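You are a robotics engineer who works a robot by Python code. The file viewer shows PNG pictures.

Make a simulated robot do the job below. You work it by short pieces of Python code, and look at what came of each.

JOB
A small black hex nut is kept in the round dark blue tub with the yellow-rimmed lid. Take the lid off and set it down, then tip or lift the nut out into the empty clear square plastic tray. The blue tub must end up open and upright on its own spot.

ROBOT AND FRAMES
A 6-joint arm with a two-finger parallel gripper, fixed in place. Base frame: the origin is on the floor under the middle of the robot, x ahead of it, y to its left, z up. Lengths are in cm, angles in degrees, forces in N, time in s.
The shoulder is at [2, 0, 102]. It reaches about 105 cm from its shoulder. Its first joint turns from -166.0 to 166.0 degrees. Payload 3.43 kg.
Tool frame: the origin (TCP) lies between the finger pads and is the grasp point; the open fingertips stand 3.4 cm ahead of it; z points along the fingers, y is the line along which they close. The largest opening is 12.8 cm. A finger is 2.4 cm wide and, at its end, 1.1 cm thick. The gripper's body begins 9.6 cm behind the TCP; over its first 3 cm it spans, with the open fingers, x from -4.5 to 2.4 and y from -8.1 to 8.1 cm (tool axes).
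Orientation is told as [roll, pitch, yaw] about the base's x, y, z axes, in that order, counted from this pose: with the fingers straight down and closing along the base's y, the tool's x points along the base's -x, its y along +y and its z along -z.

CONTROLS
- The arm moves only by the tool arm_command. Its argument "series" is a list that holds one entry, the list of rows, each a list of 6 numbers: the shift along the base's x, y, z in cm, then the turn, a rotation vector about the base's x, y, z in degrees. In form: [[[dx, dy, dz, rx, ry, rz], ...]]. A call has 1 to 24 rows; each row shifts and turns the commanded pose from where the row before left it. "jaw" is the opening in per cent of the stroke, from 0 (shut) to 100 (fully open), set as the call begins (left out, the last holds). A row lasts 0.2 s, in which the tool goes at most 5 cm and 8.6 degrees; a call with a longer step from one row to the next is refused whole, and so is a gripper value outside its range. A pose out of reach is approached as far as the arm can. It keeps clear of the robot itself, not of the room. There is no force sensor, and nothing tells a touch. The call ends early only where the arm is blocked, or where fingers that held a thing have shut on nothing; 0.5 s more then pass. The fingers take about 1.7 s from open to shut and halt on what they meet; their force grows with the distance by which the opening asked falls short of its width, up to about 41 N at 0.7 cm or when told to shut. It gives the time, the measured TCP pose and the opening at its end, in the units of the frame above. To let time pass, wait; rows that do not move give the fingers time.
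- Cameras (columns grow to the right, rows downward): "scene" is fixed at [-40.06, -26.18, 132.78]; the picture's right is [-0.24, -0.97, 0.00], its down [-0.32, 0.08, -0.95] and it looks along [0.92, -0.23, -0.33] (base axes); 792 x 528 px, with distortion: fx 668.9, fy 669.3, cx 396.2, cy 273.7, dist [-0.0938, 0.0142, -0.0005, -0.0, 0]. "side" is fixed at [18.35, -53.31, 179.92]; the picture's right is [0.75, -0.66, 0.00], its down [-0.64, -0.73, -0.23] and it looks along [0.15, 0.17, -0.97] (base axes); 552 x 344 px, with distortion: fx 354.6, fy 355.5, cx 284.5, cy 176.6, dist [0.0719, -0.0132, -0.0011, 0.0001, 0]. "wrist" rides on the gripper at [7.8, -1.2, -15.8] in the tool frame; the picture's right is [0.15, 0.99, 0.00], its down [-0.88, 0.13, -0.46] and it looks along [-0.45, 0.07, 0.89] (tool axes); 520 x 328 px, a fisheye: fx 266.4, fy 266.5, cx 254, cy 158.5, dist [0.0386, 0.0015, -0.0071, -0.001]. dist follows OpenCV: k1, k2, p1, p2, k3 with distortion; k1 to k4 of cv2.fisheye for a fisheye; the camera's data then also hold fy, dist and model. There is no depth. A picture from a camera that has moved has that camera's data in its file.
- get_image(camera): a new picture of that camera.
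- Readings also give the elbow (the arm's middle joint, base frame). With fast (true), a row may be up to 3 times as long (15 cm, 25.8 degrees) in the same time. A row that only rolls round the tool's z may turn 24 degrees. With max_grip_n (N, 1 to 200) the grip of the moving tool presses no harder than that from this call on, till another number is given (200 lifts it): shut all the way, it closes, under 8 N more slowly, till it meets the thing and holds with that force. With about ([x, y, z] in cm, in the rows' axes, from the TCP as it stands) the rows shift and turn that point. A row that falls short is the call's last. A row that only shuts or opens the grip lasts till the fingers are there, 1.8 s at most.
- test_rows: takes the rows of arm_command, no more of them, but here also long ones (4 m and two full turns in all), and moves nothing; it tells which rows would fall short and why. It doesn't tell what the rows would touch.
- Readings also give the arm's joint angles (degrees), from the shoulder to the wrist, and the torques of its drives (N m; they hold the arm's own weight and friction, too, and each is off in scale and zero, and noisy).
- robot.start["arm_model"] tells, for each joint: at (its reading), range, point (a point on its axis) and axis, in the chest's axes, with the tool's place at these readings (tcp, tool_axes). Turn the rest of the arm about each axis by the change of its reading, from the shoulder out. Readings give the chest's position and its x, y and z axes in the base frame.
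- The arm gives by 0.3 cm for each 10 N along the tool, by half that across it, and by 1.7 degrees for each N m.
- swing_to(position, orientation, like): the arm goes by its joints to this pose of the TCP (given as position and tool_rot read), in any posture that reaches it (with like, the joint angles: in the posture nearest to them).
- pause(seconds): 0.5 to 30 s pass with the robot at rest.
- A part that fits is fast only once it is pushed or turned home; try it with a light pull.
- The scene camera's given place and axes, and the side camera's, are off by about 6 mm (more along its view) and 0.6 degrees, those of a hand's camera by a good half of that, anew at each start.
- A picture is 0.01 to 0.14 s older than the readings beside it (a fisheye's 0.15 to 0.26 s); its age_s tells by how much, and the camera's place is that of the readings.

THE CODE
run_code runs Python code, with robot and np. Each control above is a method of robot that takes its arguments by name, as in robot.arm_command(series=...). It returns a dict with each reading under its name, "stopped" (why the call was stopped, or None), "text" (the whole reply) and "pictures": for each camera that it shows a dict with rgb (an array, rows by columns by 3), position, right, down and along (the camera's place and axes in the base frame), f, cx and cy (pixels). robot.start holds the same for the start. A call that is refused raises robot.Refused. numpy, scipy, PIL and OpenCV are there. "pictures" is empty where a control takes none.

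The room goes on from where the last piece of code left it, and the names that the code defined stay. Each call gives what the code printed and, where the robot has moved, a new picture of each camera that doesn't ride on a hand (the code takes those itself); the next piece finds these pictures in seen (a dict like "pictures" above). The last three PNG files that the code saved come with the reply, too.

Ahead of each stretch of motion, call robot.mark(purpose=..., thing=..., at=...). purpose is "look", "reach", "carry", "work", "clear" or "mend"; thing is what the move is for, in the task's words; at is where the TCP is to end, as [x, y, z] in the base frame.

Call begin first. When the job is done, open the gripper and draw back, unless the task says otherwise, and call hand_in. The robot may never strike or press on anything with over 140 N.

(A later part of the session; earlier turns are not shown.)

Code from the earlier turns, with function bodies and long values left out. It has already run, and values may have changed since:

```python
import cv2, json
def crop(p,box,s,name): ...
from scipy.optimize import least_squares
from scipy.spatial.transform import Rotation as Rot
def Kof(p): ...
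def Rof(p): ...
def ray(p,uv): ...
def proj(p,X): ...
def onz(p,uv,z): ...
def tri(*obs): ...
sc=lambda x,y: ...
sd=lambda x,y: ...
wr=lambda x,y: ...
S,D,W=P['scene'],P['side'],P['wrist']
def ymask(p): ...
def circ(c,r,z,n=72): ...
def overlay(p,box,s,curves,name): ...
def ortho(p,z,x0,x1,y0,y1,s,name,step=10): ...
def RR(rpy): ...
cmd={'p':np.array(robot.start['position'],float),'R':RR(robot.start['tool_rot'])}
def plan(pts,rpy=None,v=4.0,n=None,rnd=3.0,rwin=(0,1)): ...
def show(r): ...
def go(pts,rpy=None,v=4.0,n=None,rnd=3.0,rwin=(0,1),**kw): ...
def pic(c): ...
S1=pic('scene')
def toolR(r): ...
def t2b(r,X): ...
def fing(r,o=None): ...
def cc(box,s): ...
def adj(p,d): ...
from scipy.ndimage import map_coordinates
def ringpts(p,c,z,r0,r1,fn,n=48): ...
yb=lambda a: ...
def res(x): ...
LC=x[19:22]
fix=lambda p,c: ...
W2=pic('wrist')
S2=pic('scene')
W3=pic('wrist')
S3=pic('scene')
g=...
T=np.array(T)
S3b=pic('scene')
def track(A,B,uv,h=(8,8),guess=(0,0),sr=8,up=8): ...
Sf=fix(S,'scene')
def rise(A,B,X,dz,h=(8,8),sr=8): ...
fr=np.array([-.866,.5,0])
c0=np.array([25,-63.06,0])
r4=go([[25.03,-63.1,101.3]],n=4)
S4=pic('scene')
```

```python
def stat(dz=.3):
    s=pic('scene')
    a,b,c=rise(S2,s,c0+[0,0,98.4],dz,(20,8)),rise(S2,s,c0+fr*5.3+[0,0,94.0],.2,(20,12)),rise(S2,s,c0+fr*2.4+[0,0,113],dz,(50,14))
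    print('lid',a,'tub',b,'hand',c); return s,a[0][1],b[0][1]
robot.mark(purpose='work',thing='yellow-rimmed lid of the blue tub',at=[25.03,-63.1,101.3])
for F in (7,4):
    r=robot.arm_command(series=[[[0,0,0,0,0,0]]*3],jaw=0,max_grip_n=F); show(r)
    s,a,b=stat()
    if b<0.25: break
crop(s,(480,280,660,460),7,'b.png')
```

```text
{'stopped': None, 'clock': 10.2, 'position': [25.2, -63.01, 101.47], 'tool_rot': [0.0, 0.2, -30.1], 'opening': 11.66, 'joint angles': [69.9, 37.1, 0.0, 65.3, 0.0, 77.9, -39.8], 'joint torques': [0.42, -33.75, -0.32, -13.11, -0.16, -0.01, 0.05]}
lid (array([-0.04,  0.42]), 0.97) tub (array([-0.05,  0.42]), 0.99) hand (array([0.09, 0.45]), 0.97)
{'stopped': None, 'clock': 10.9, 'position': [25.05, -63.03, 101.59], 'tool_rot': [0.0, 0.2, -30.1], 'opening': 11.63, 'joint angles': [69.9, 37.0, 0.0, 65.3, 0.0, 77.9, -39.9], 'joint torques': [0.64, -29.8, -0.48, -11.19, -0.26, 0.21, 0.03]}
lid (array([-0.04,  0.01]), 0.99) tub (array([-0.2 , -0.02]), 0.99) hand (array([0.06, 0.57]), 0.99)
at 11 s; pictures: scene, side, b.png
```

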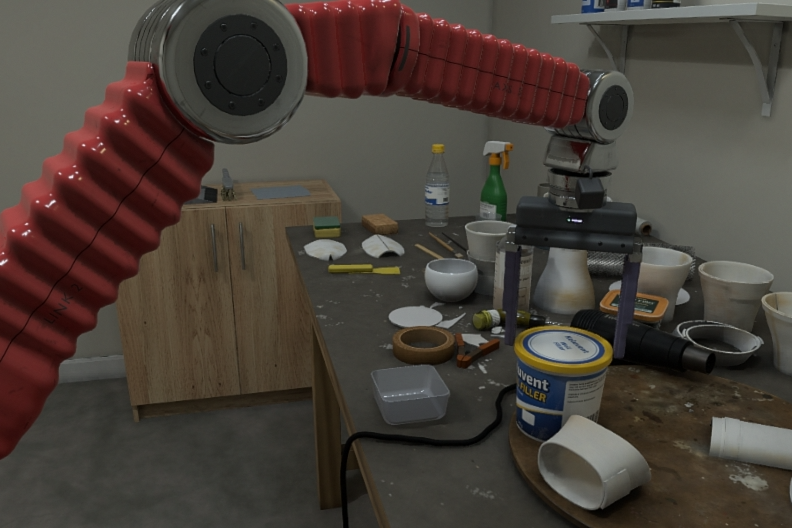

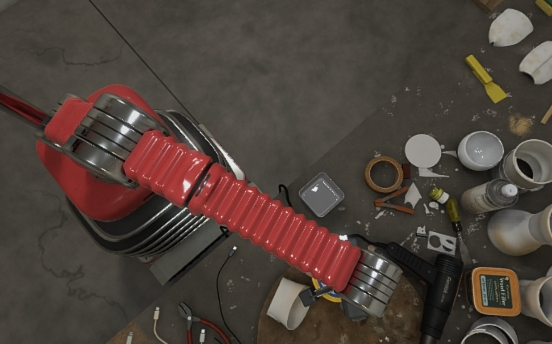

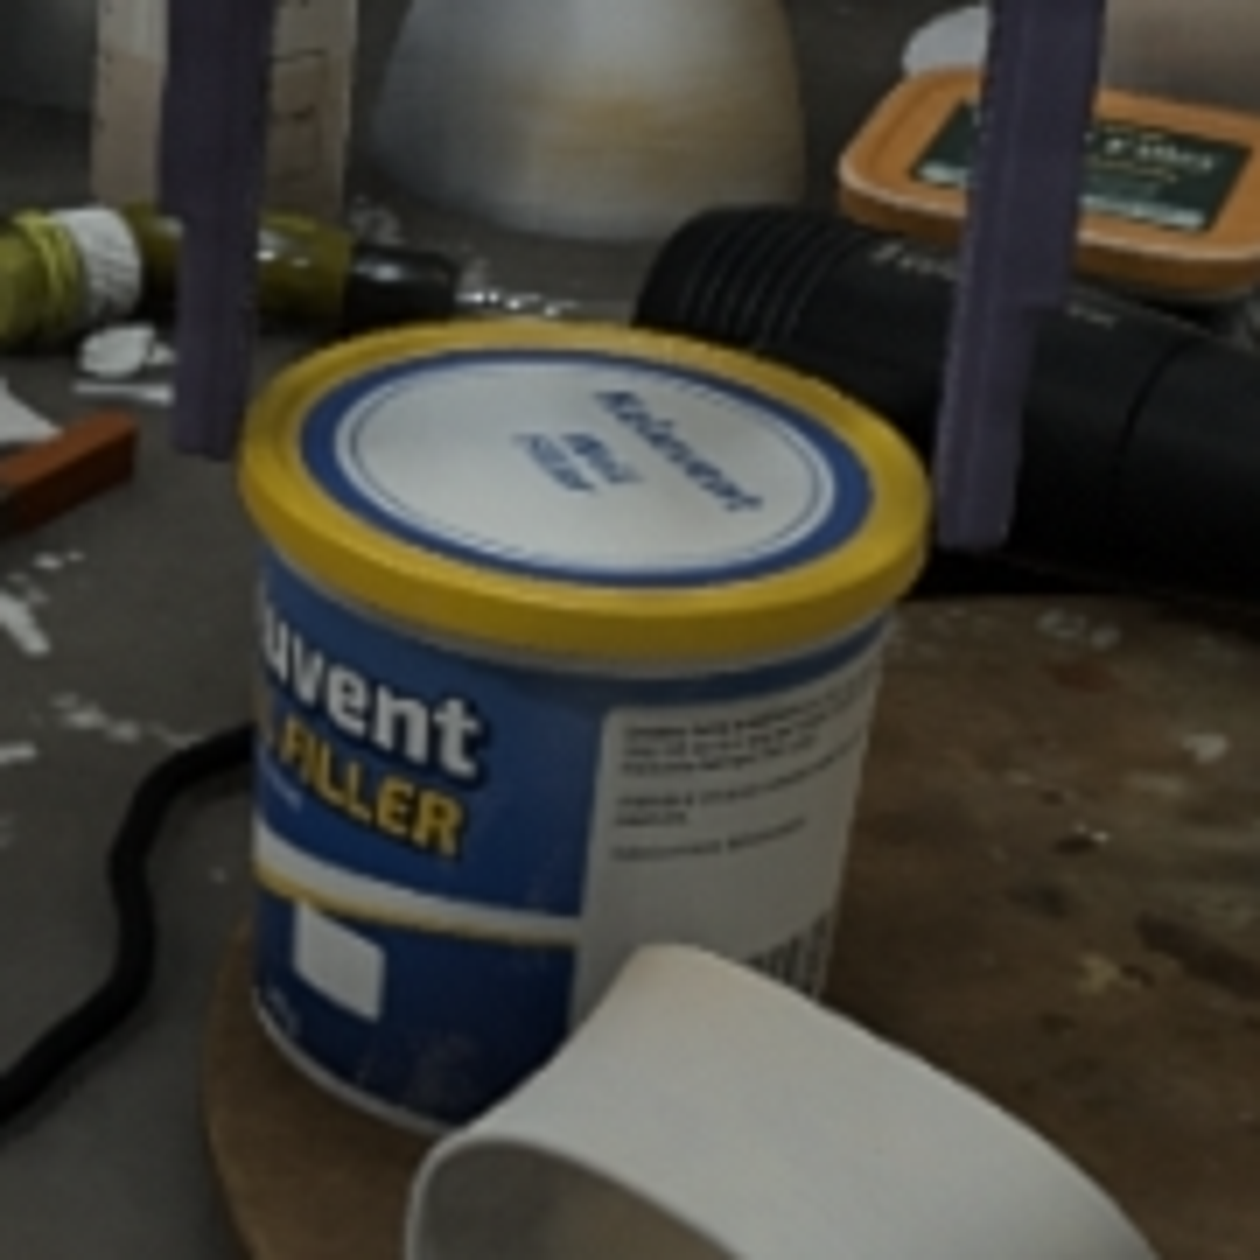

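```python
r5=r; S5=s; W5=pic('wrist')
def unwarp(p,c,z,R=6.5,s=30):
    xs=np.arange(-R,R,1/s); X,Y=np.meshgrid(xs,-xs)
    uv=proj(p,np.c_[X.ravel()+c[0],Y.ravel()+c[1],np.full(X.size,z)]).reshape(*X.shape,2).astype(np.float32)
    return cv2.remap(p['rgb'],uv[...,0],uv[...,1],cv2.INTER_CUBIC)
def lidrot(A,zA,B,zB):
    a=unwarp(fix(A,'wrist'),LC,zA,4.2)[...,0].astype(np.float32); b=unwarp(fix(B,'wrist'),LC,zB,4.2)[...,0].astype(np.float32)
    cc_,M=cv2.findTransformECC(a,b,np.eye(2,3,dtype=np.float32),cv2.MOTION_AFFINE,(3,200,1e-6),None,5)
    return round(cc_,3),round(float(np.degrees((M[0,1]-M[1,0])/2)),2)
print(lidrot(W2,98.4,W3,100.85),lidrot(W2,98.4,W5,98.4))
crop(W5,(110,20,410,220),5,'a.png')
im=np.vstack([S2['rgb'][320:395,495:635],S5['rgb'][320:395,495:635]]); crop(im,(0,0,140,150),9,'b.png')
```

```text
(0.993, 0.04) (0.994, 1.45)
at 11 s; pictures: a.png, b.png
```

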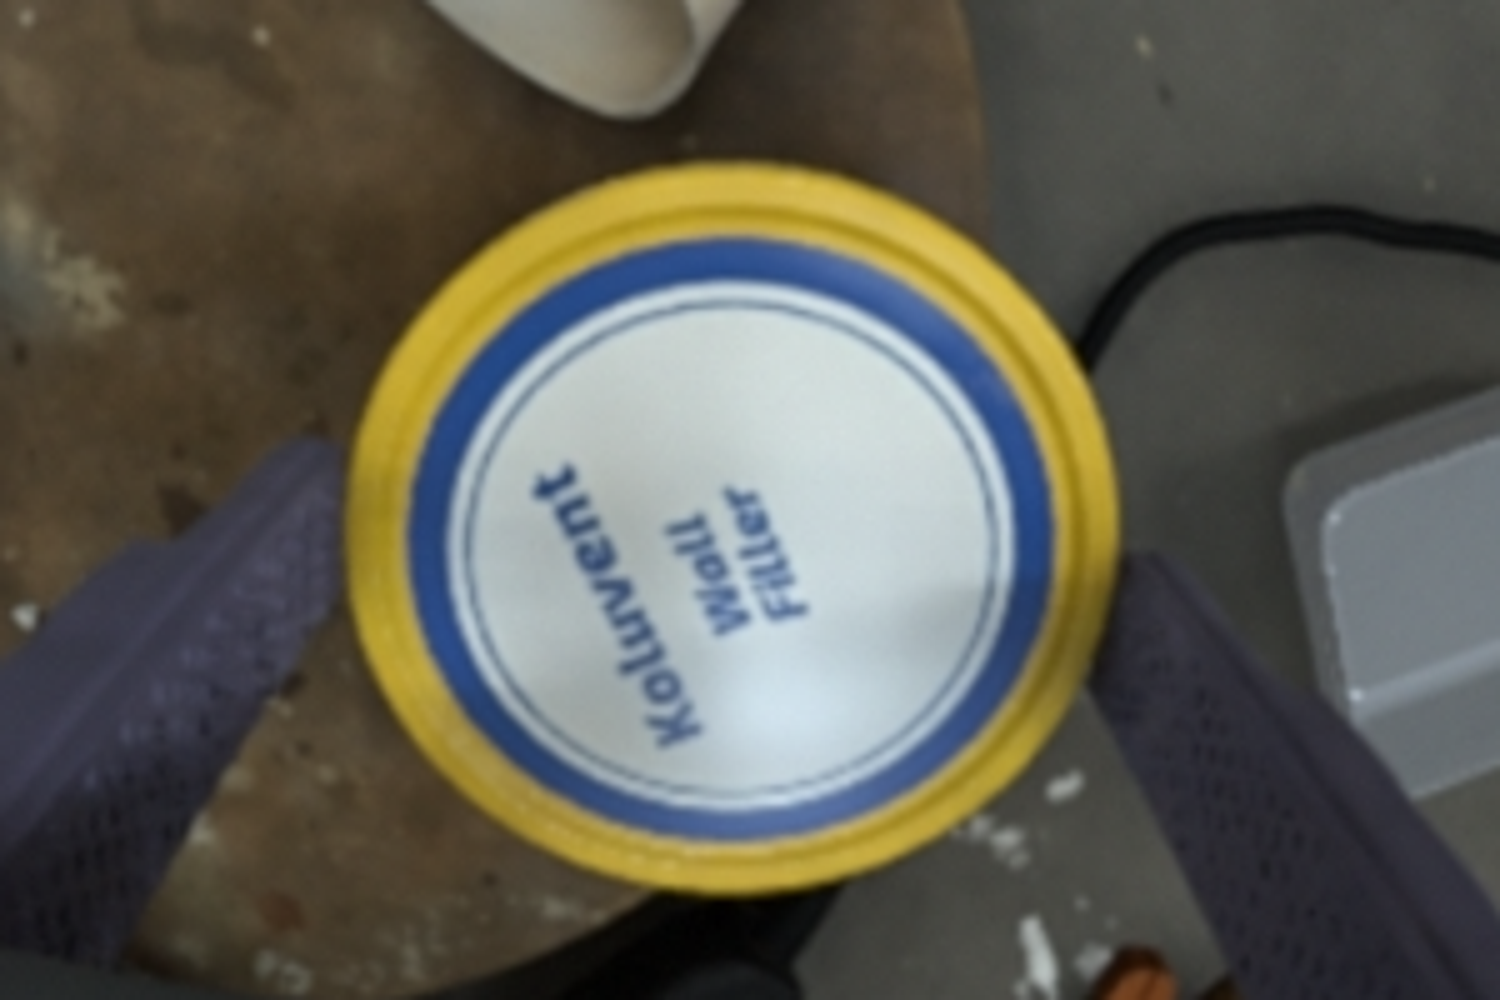

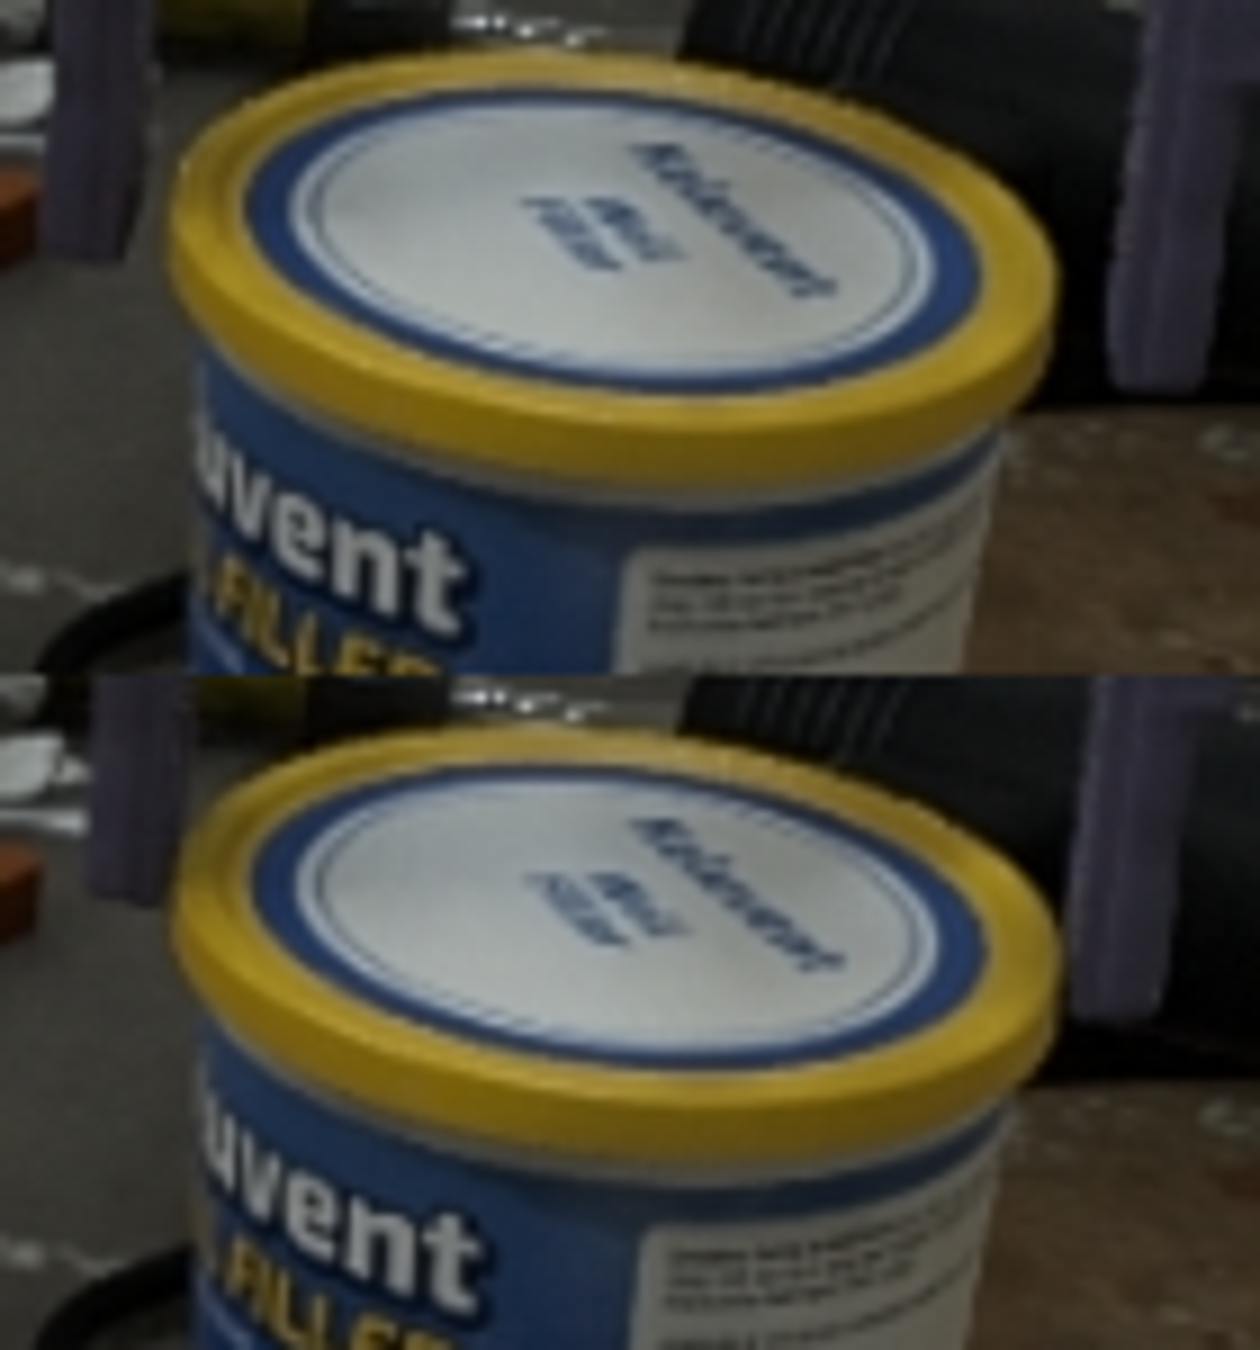

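```python
U=np.array([.5,.866,0]); AX=np.array([.866,-.5,0])
am=robot.start['arm_model']
def jac(r):
    q=np.array(r['joint angles'])-np.array(am['at']); Pn=np.array(am['point'],float); A=np.array(am['axis'],float); t=np.array(am['tcp'],float)
    for i in range(7):
        if np.linalg.norm(A[i])<.5: continue
        R=Rot.from_rotvec(A[i]*q[i],degrees=True).as_matrix()
        t=Pn[i]+R@(t-Pn[i])
        for j in range(i+1,7): Pn[j]=Pn[i]+R@(Pn[j]-Pn[i]); A[j]=R@A[j]
    return np.array([np.r_[np.cross(A[i],(t-Pn[i])/100),A[i]] for i in (0,1,3,4,5,6)])
tau0=np.array([0.1,-28.3,-0.4,-10.0,-0.13,-0.03,0.06])
def wrench(r):
    d=(np.array(r['joint torques'])-tau0)[[0,1,3,4,5,6]]
    w=np.linalg.solve(jac(r),d)   # hand on world
    print('hand on world: Fu %.1f Fa %.1f Fz %.1f | M_ax %.2f M_u %.2f Mz %.2f'%(w[:3]@U,w[:3]@AX,w[2],w[3:]@AX,w[3:]@U,w[5]))
wrench(r4)
robot.mark(purpose='mend',thing='yellow-rimmed lid of the blue tub',at=[25.0,-63.12,100.75])
rows=[[0,0,0,0,0,0],[0,0,0,0,0,0],[-.015,-.01,-.275,0,0,0],[-.015,-.01,-.275,0,0,0]]
r=robot.arm_command(series=[rows],jaw=97,max_grip_n=200); show(r); cmd['p']=np.array([25.0,-63.12,100.75])
r6=robot.arm_command(series=[[[0]*6]],jaw=0); show(r6); wrench(r6)
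S6,_,_=stat(0)
```

```text
hand on world: Fu -0.9 Fa 0.2 Fz 8.8 | M_ax 0.23 M_u 0.11 Mz -0.01
{'stopped': None, 'clock': 12.6, 'position': [25.06, -63.27, 100.88], 'tool_rot': [0.0, 0.2, -30.1], 'opening': 12.4, 'joint angles': [70.0, 37.3, 0.0, 65.7, 0.0, 77.2, -39.9], 'joint torques': [1.13, -28.66, -0.18, -9.79, -0.2, -0.1, 0.01]}
{'stopped': None, 'clock': 13.9, 'position': [25.05, -63.24, 100.86], 'tool_rot': [0.0, 0.3, -30.0], 'opening': 11.55, 'joint angles': [70.0, 37.3, 0.0, 65.7, 0.0, 77.2, -40.0], 'joint torques': [0.33, -28.03, -0.33, -10.15, -0.14, -0.04, 0.06]}
hand on world: Fu -1.3 Fa 1.0 Fz 0.1 | M_ax 0.31 M_u 0.25 Mz -0.00
lid (array([-0.12,  0.01]), 0.98) tub (array([-0.29, -0.02]), 0.99) hand (array([-0.02, -0.08]), 0.99)
at 14 s; pictures: scene, side
```

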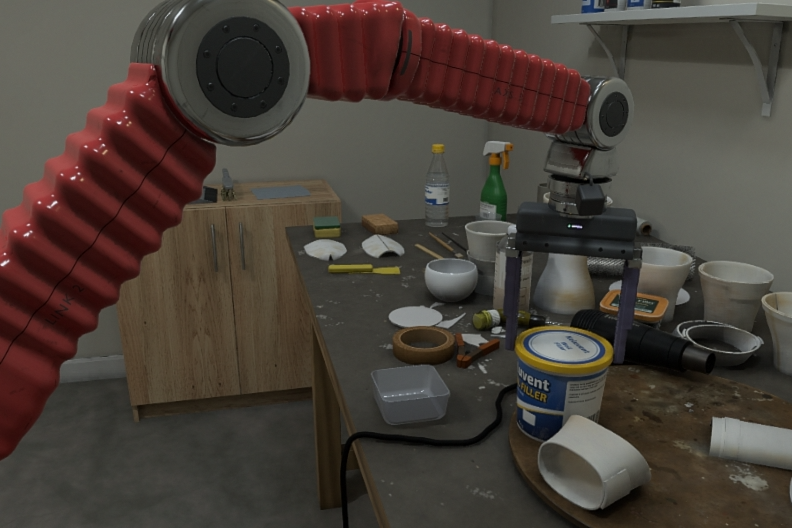

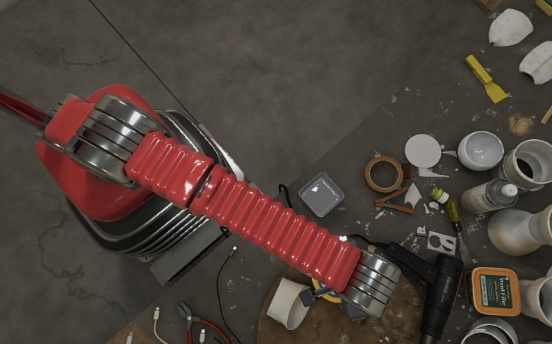

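```python
P0=cmd['p'].copy(); R0=cmd['R']
def tilt(a): return Rot.from_rotvec(AX*a,degrees=True)*R0
tgt=P0+U*0.15+[0,0,-0.4]
robot.mark(purpose='work',thing='yellow-rimmed lid of the blue tub',at=tgt.tolist())
r7=go([tgt],tilt(6.5),n=6); wrench(r7)
S7,_,_=stat(0); crop(S7,(480,280,660,460),7,'b.png')
```

```text
{'stopped': None, 'clock': 15.4, 'position': [24.84, -63.16, 101.02], 'tool_rot': [3.4, -0.3, -29.9], 'opening': 11.55, 'joint angles': [71.1, 38.7, 0.0, 63.1, 2.8, 80.2, -41.8], 'joint torques': [-1.78, -20.65, -0.31, -4.4, 2.03, 2.25, 0.1]}
hand on world: Fu 2.7 Fa 1.1 Fz -8.2 | M_ax 2.60 M_u 0.53 Mz 0.01
lid (array([-0.06,  0.2 ]), 0.93) tub (array([-0.05,  0.25]), 0.96) hand (array([-0.84,  0.06]), 0.91)
at 15 s; pictures: scene, side, b.png
```

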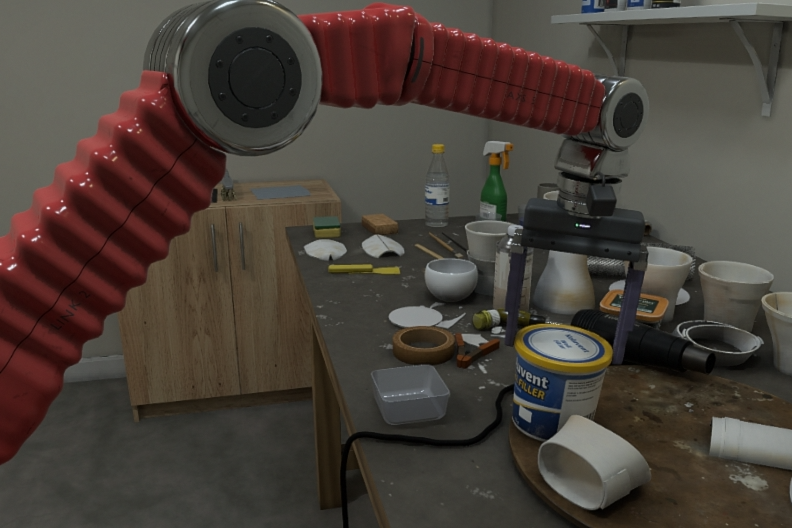

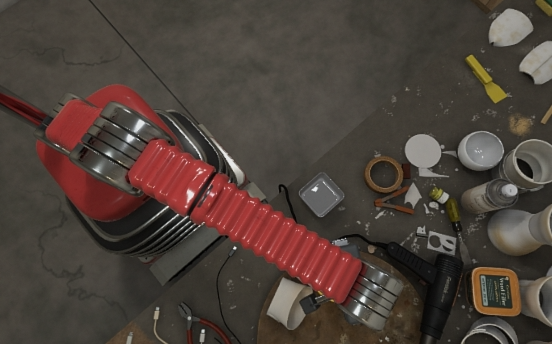

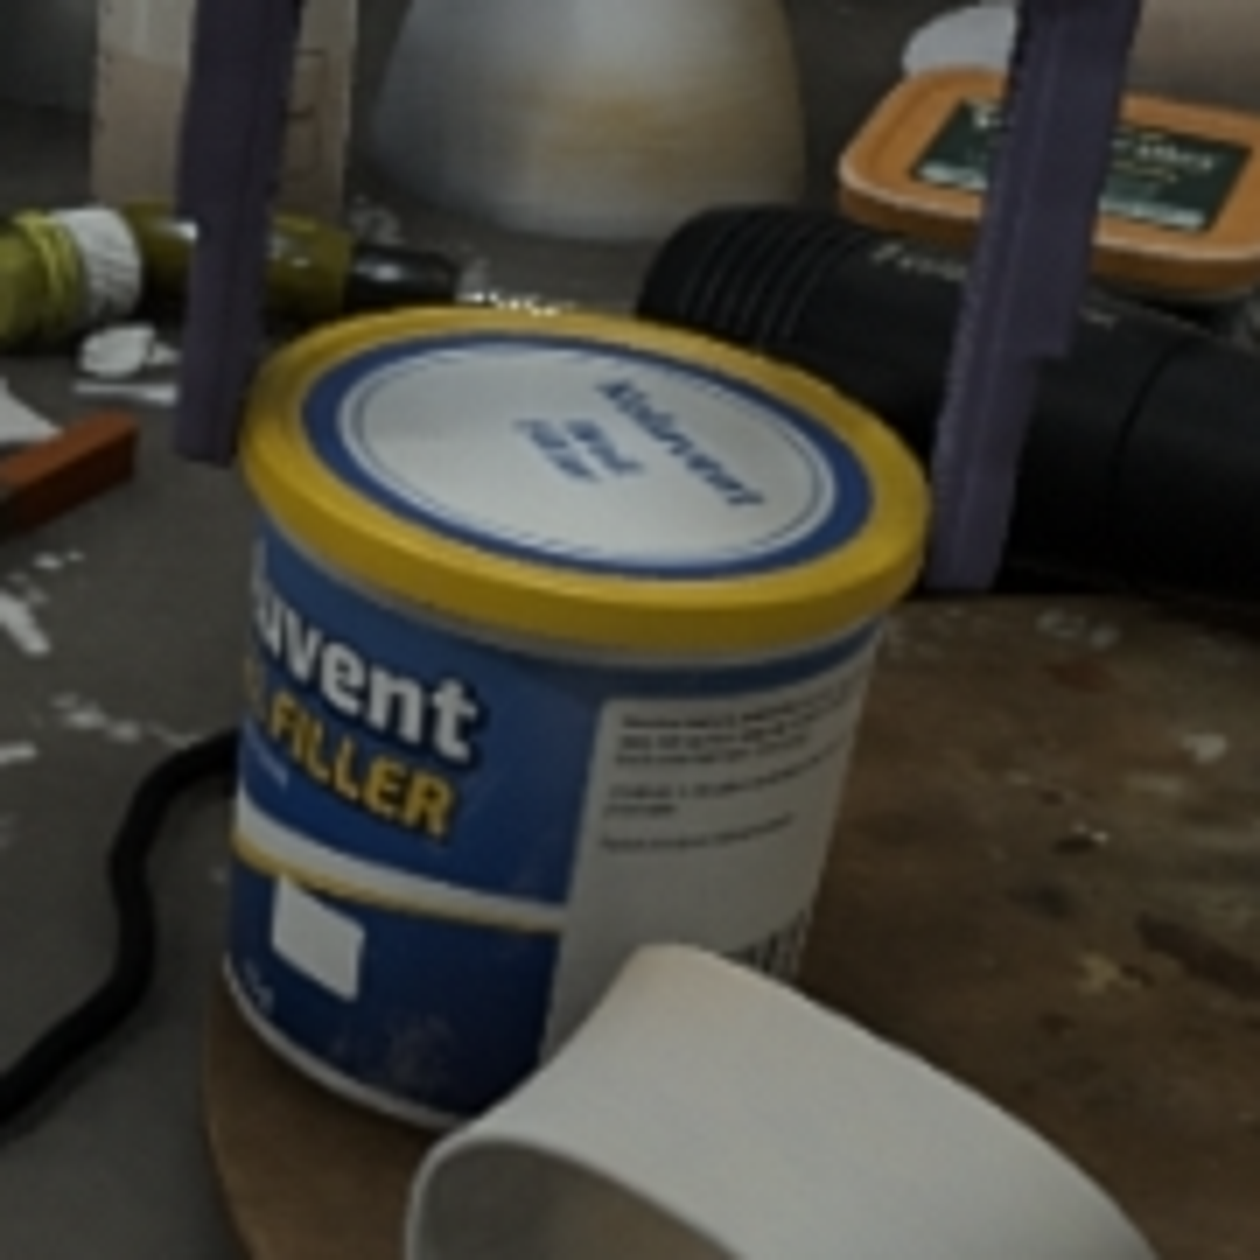

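```python
tgt=P0+U*0.25+[0,0,-0.95]
robot.mark(purpose='work',thing='yellow-rimmed lid of the blue tub',at=tgt.tolist())
r8=go([tgt],tilt(9.5),n=5); wrench(r8)
S8,_,_=stat(0); crop(S8,(480,280,660,460),7,'b.png')
```

```text
{'stopped': None, 'clock': 16.7, 'position': [25.03, -63.11, 100.84], 'tool_rot': [6.0, -0.7, -30.1], 'opening': 11.5, 'joint angles': [71.8, 39.8, 0.0, 61.9, 5.0, 81.9, -42.8], 'joint torques': [-3.31, -17.41, -0.15, -2.45, 2.15, 2.54, -0.02]}
hand on world: Fu 4.0 Fa 2.6 Fz -12.4 | M_ax 2.76 M_u 0.92 Mz 0.21
lid (array([0.12, 0.25]), 0.86) tub (array([0.06, 0.32]), 0.97) hand (array([-0.89, -0.29]), 0.62)
at 17 s; pictures: scene, side, b.png
```

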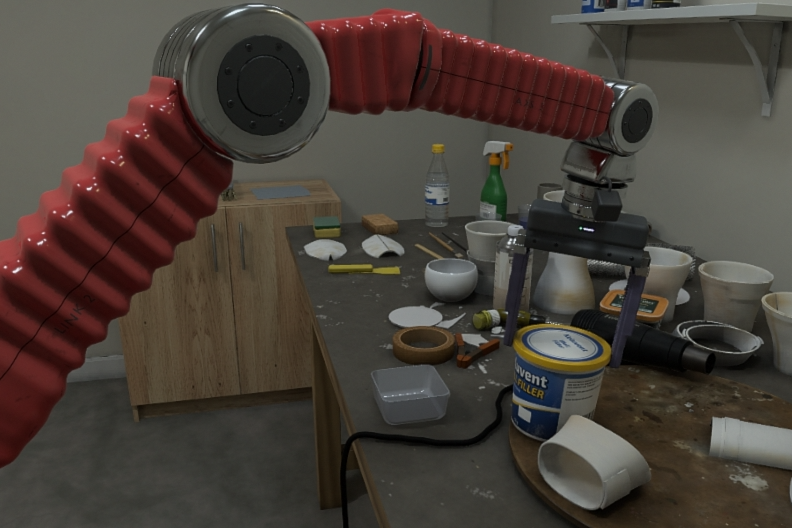

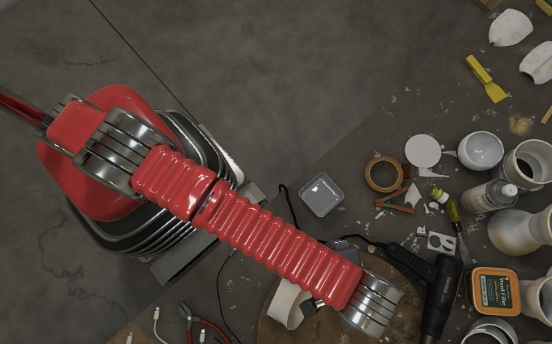

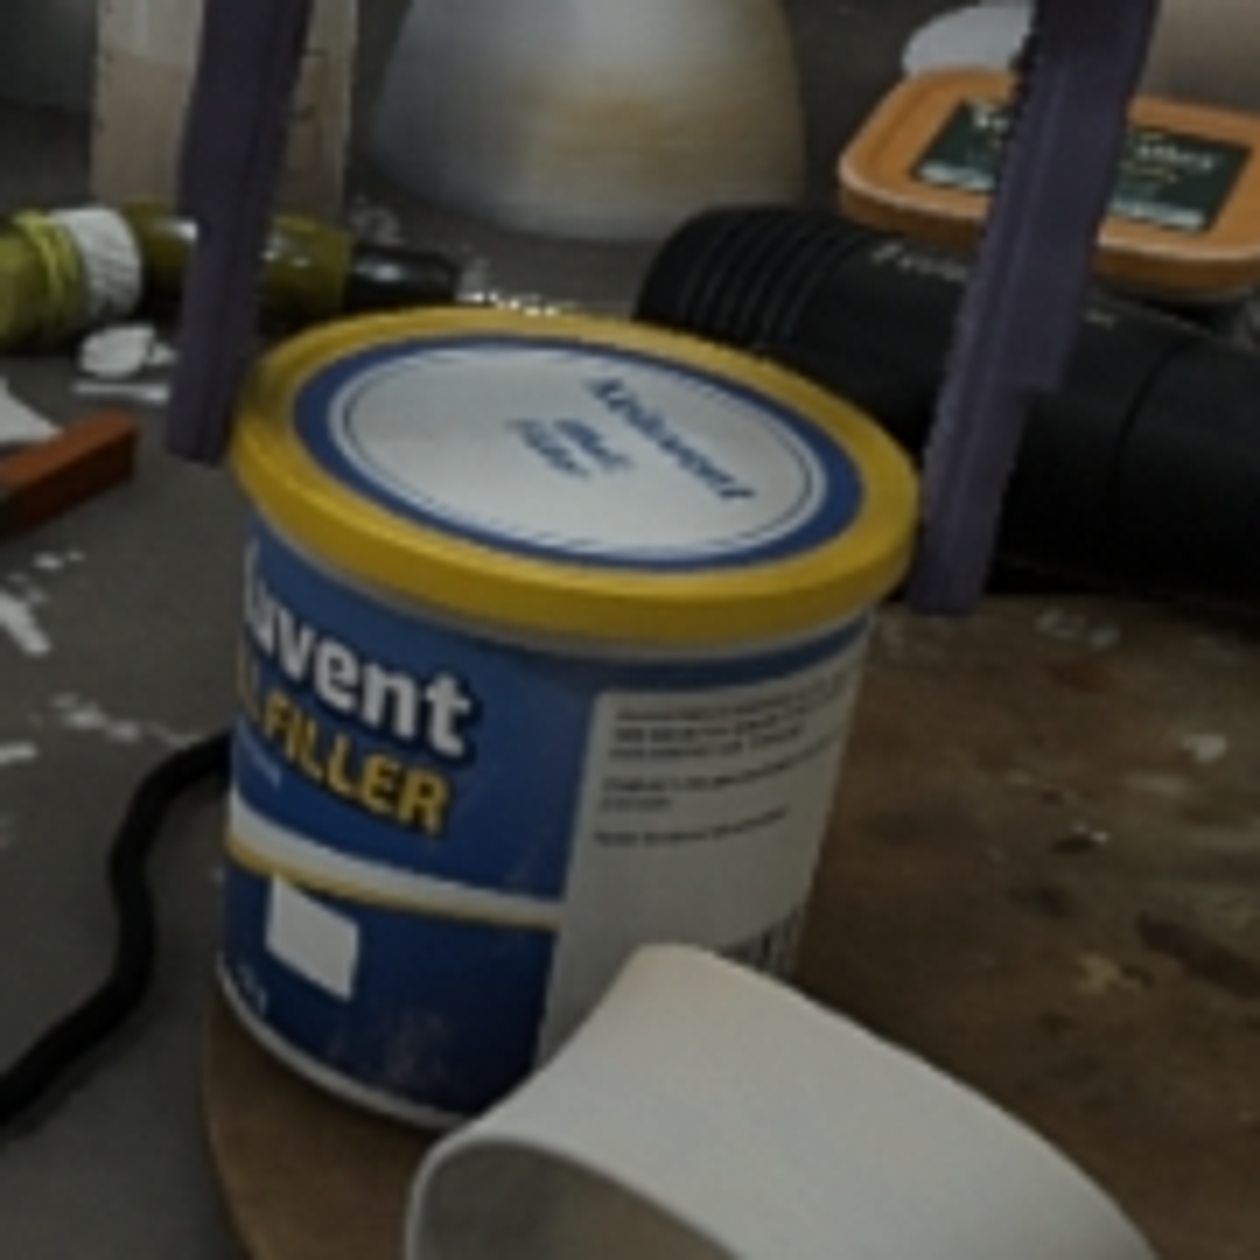

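```python
from scipy.ndimage import gaussian_filter
def gray(p,s=.7): return gaussian_filter(p['rgb'].astype(float)[...,0]*.6+p['rgb'][...,1]*.4,s)
C0=np.array([24.99,-63.06,98.38])
g=np.mgrid[-5.4:5.4:.15,-5.4:5.4:.15].reshape(2,-1).T; g=g[np.linalg.norm(g,axis=1)<5.4]
lidP=np.c_[g,np.zeros(len(g))]
th,zz=np.meshgrid(np.radians(np.arange(85,215,1.5)),np.arange(-7.5,-1.3,.13)); th=th.ravel(); zz=zz.ravel(); rr=5.4+zz*0.042
tubP=np.c_[rr*np.cos(th),rr*np.sin(th),zz]
def samp(im,cam,X):
    uv=proj(cam,X); v=map_coordinates(im,[uv[:,1],uv[:,0]],order=1); return (v-v.mean())/v.std()
def pose(s,Pn,x0=(0,0,0,0)):
    x=np.array(x0,float)
    for sg in (2.5,1.2,.7):
        ref=samp(gray(S2,sg),Sf,C0+Pn); im=gray(s,sg)
        f=lambda x:samp(im,Sf,C0+U*x[0]+[0,0,x[1]]+(Rot.from_rotvec(AX*x[2],degrees=True)*Rot.from_rotvec([0,0,x[3]],degrees=True)).apply(Pn))-ref
        o=least_squares(f,x+1e-2,diff_step=None,x_scale=[.1,.1,1,1]); x=o.x
    return x.round(2),round(float(np.sqrt(2*o.cost/len(Pn))),2)
for nm,s in (('5',S5),('6',S6),('7',S7),('8',S8)): print(nm,'lid(u,z,tilt,yaw)',pose(s,lidP),'tub',pose(s,tubP))
im=np.hstack([S6['rgb'][320:450,495:575],S8['rgb'][320:450,495:575]]); crop(im,(0,0,160,130),9,'b.png')
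```

```text
5 lid(u,z,tilt,yaw) (array([-0.07, -0.  ,  0.05,  0.99]), 0.09) tub (array([-0.06, -0.01,  0.39,  1.81]), 0.11)
6 lid(u,z,tilt,yaw) (array([-0.15, -0.01,  0.03,  0.99]), 0.1) tub (array([-0.14, -0.02,  0.55,  2.03]), 0.14)
7 lid(u,z,tilt,yaw) (array([-0.09,  0.22,  3.16,  2.02]), 0.23) tub (array([-0.1 ,  0.21,  3.01,  1.76]), 0.14)
8 lid(u,z,tilt,yaw) (array([0.08, 0.26, 2.83, 4.05]), 0.38) tub (array([0.08, 0.28, 2.87, 2.65]), 0.19)
at 17 s; pictures: b.png
```

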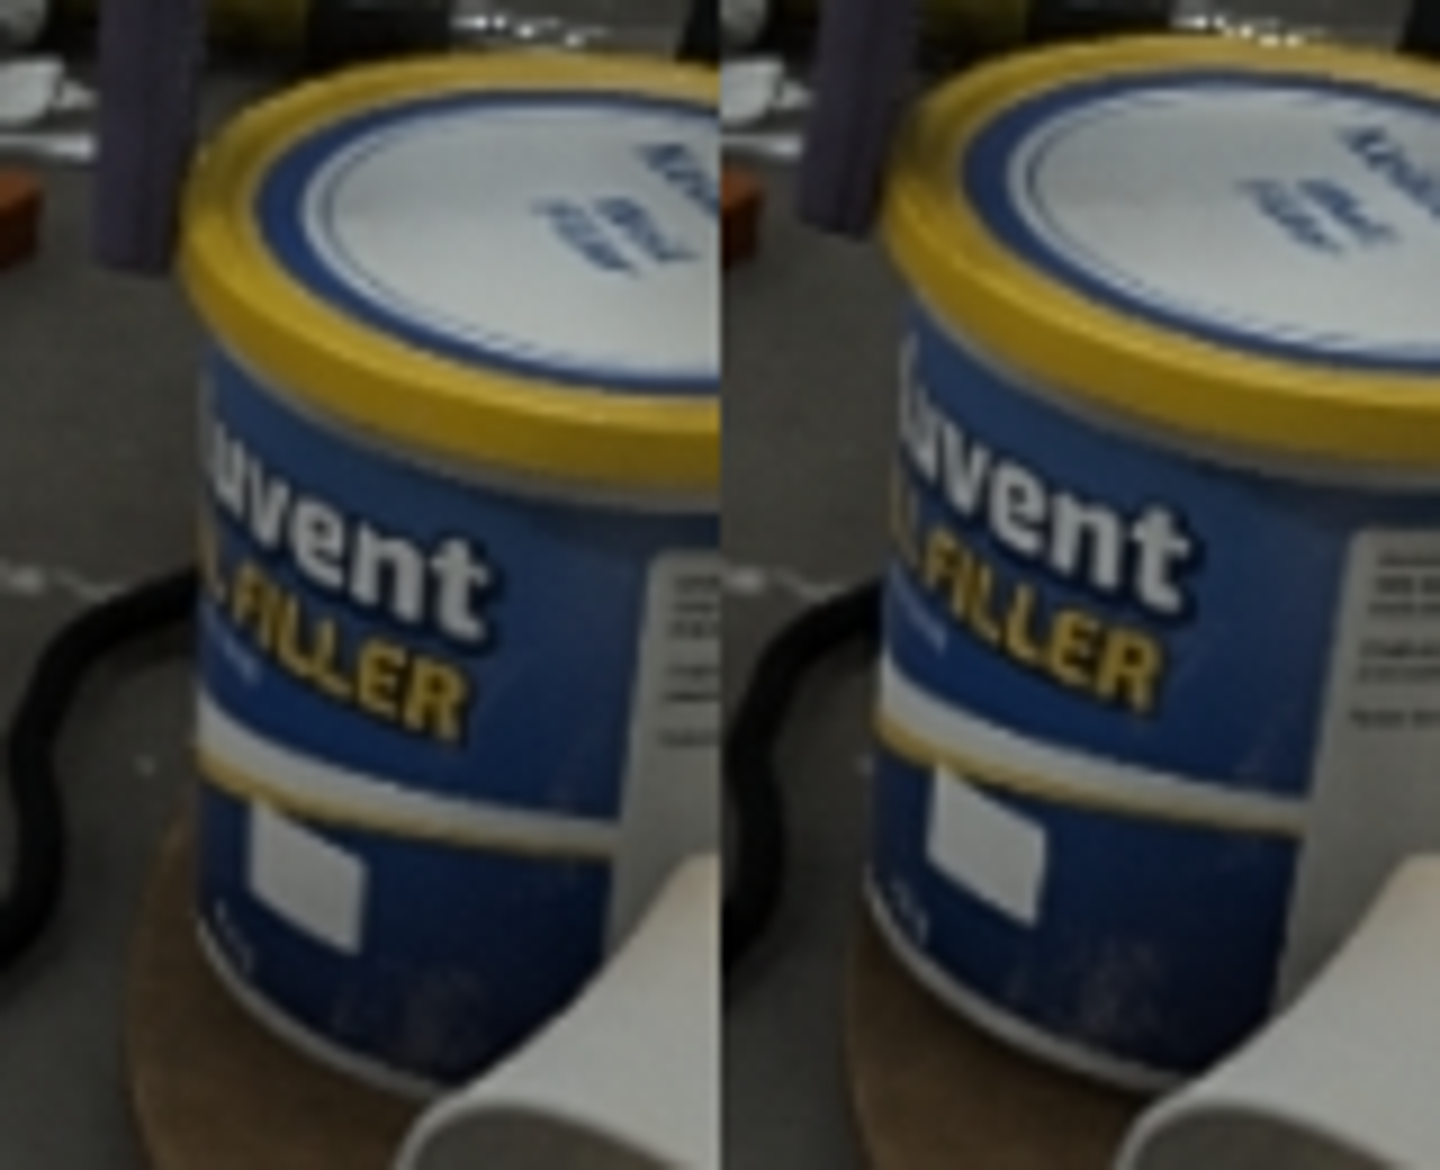

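```python
tgt=P0-U*0.1+[0,0,-1.1]
robot.mark(purpose='work',thing='yellow-rimmed lid of the blue tub',at=tgt.tolist())
rows1,p1,R1=plan([tgt],tilt(2.5),n=4)
rows=rows1.tolist()+[[0,0,0,0,0,a] for a in (2,4,4,4,4,2)]
r9=robot.arm_command(series=[rows]); show(r9); wrench(r9)
cmd['p']=p1; cmd['R']=RR([0,0,20])*R1
S9=pic('scene'); W9=pic('wrist')
print('lid',pose(S9,lidP,(0,0,0,20)),'tub',pose(S9,tubP,(0,0,0,2)),pose(S9,tubP,(0,0,0,20)))
crop(S9,(480,280,660,460),7,'b.png')
```

```text
{'stopped': None, 'clock': 19.0, 'position': [25.06, -63.27, 100.59], 'tool_rot': [3.0, 0.0, -10.4], 'opening': 11.49, 'joint angles': [70.5, 39.2, 0.0, 63.0, 1.5, 80.4, -60.4], 'joint torques': [0.56, -18.87, -0.43, -5.51, -0.41, -0.89, -0.17]}
hand on world: Fu -3.1 Fa 2.2 Fz -13.8 | M_ax 0.22 M_u 0.10 Mz 0.23
lid (array([ 0.02,  0.02,  0.11, 21.11]), 0.38) tub (array([ 0.2 ,  0.02,  4.51, 25.77]), 0.49) (array([ 0.2 ,  0.02,  4.51, 25.77]), 0.49)
at 19 s; pictures: scene, side, b.png
```

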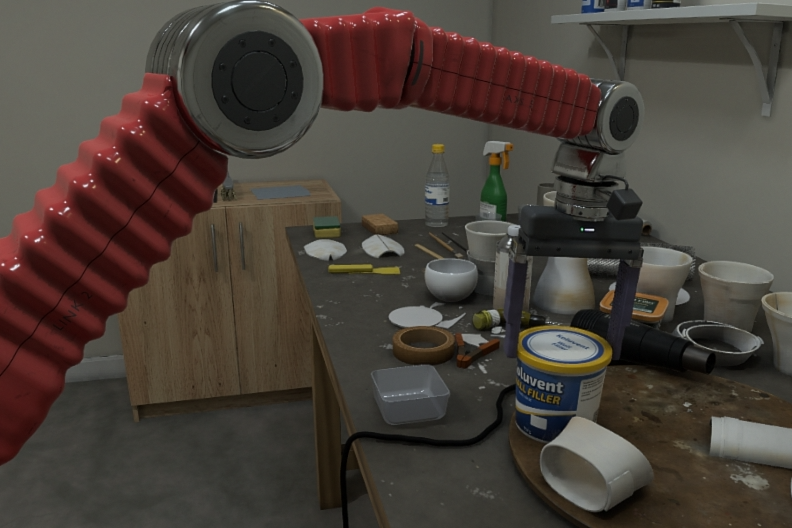

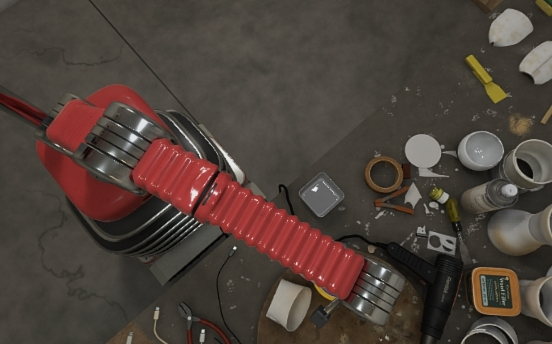

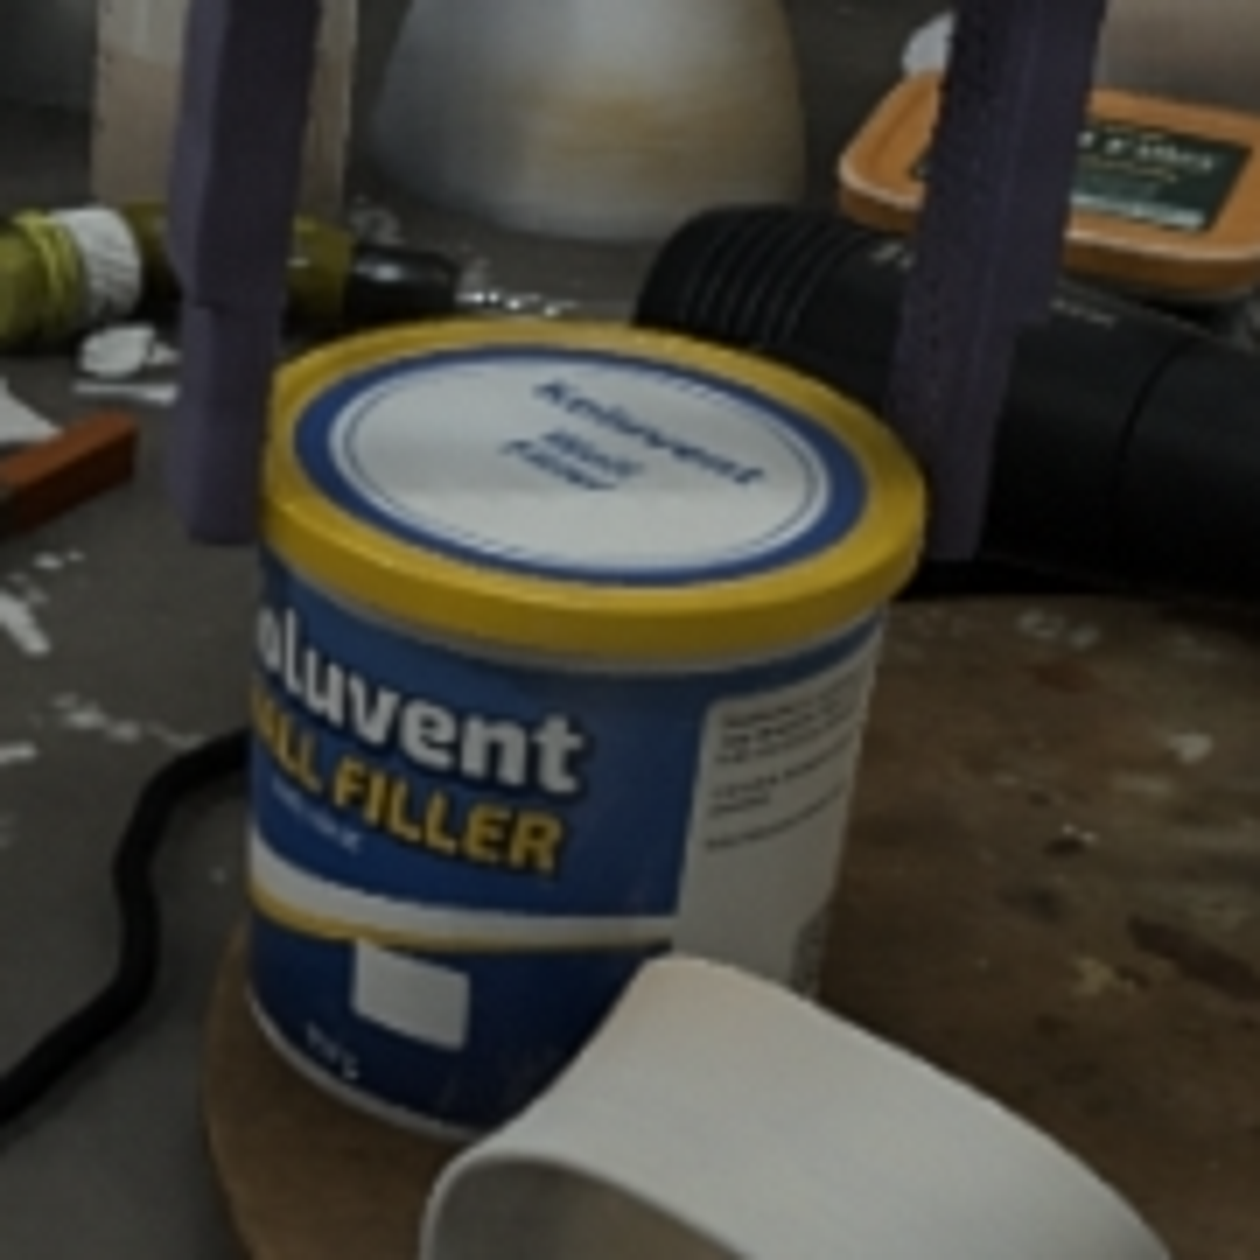

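```python
robot.mark(purpose='mend',thing='blue tub that turned with its lid',at=cmd['p'].tolist())
r10=robot.arm_command(series=[[[0,0,0,0,0,-a] for a in (3,7,7,3)]]); show(r10); wrench(r10)
cmd['R']=RR([0,0,-20])*cmd['R']
S10=pic('scene'); print('lid',pose(S10,lidP),'tub',pose(S10,tubP))
rows=[[0,0,12,0,0,0],[0,0,0,0,0,0]]
print(robot.test_rows(series=[rows])['text'])
robot.mark(purpose='work',thing='yellow-rimmed lid of the blue tub',at=(cmd['p']+[0,0,12]).tolist())
r11=robot.arm_command(series=[rows],fast=True); show(r11); wrench(r11); print(r11['text'])
cmd['p']=cmd['p']+[0,0,12]
S11=pic('scene'); W11=pic('wrist')
crop(S11,(470,200,680,460),5,'b.png'); crop(W11,(0,0,520,328),3,'a.png')
```

```text
{'stopped': None, 'clock': 20.0, 'position': [25.08, -63.29, 100.59], 'tool_rot': [2.9, 0.1, -29.2], 'opening': 11.49, 'joint angles': [70.8, 38.7, 0.0, 63.9, 2.2, 79.4, -42.0], 'joint torques': [0.53, -18.12, -0.33, -3.79, -0.25, 0.09, 0.22]}
hand on world: Fu 0.3 Fa -0.9 Fz -15.1 | M_ax 0.09 M_u -0.03 Mz -0.16
lid (array([ 0.03,  0.05, -0.11,  3.43]), 0.21) tub (array([0.05, 0.07, 0.43, 2.65]), 0.22)
every row is in reach
{'stopped': None, 'clock': 20.9, 'position': [24.6, -62.69, 111.74], 'tool_rot': [2.5, 0.1, -29.7], 'opening': 11.49, 'joint angles': [70.9, 37.2, 0.0, 50.5, 1.9, 94.0, -41.0], 'joint torques': [0.49, -27.9, -0.57, -10.27, -0.07, 0.14, 0.03]}
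hand on world: Fu -3.0 Fa 2.5 Fz 1.6 | M_ax 0.88 M_u 0.71 Mz 0.06
clock: 20.9
position: [24.6, -62.69, 111.74]
tool_rot: [2.5, 0.1, -29.7]
opening: 11.49
joint angles: [70.9, 37.2, 0.0, 50.5, 1.9, 94.0, -41.0]
joint torques: [0.49, -27.9, -0.57, -10.27, -0.07, 0.14, 0.03]
elbow: [10.86, -25.44, 131.3]
joints allow a turn about the tool's z of: [210.0, -130.0]
chest position: [0.06, 0.02, 101.87]
chest axes: [[1.0, 0.0, -0.0002], [0.0, 1.0, 0.0001], [0.0002, -0.0001, 1.0]]
at 21 s; pictures: scene, side, b.png, a.png
```

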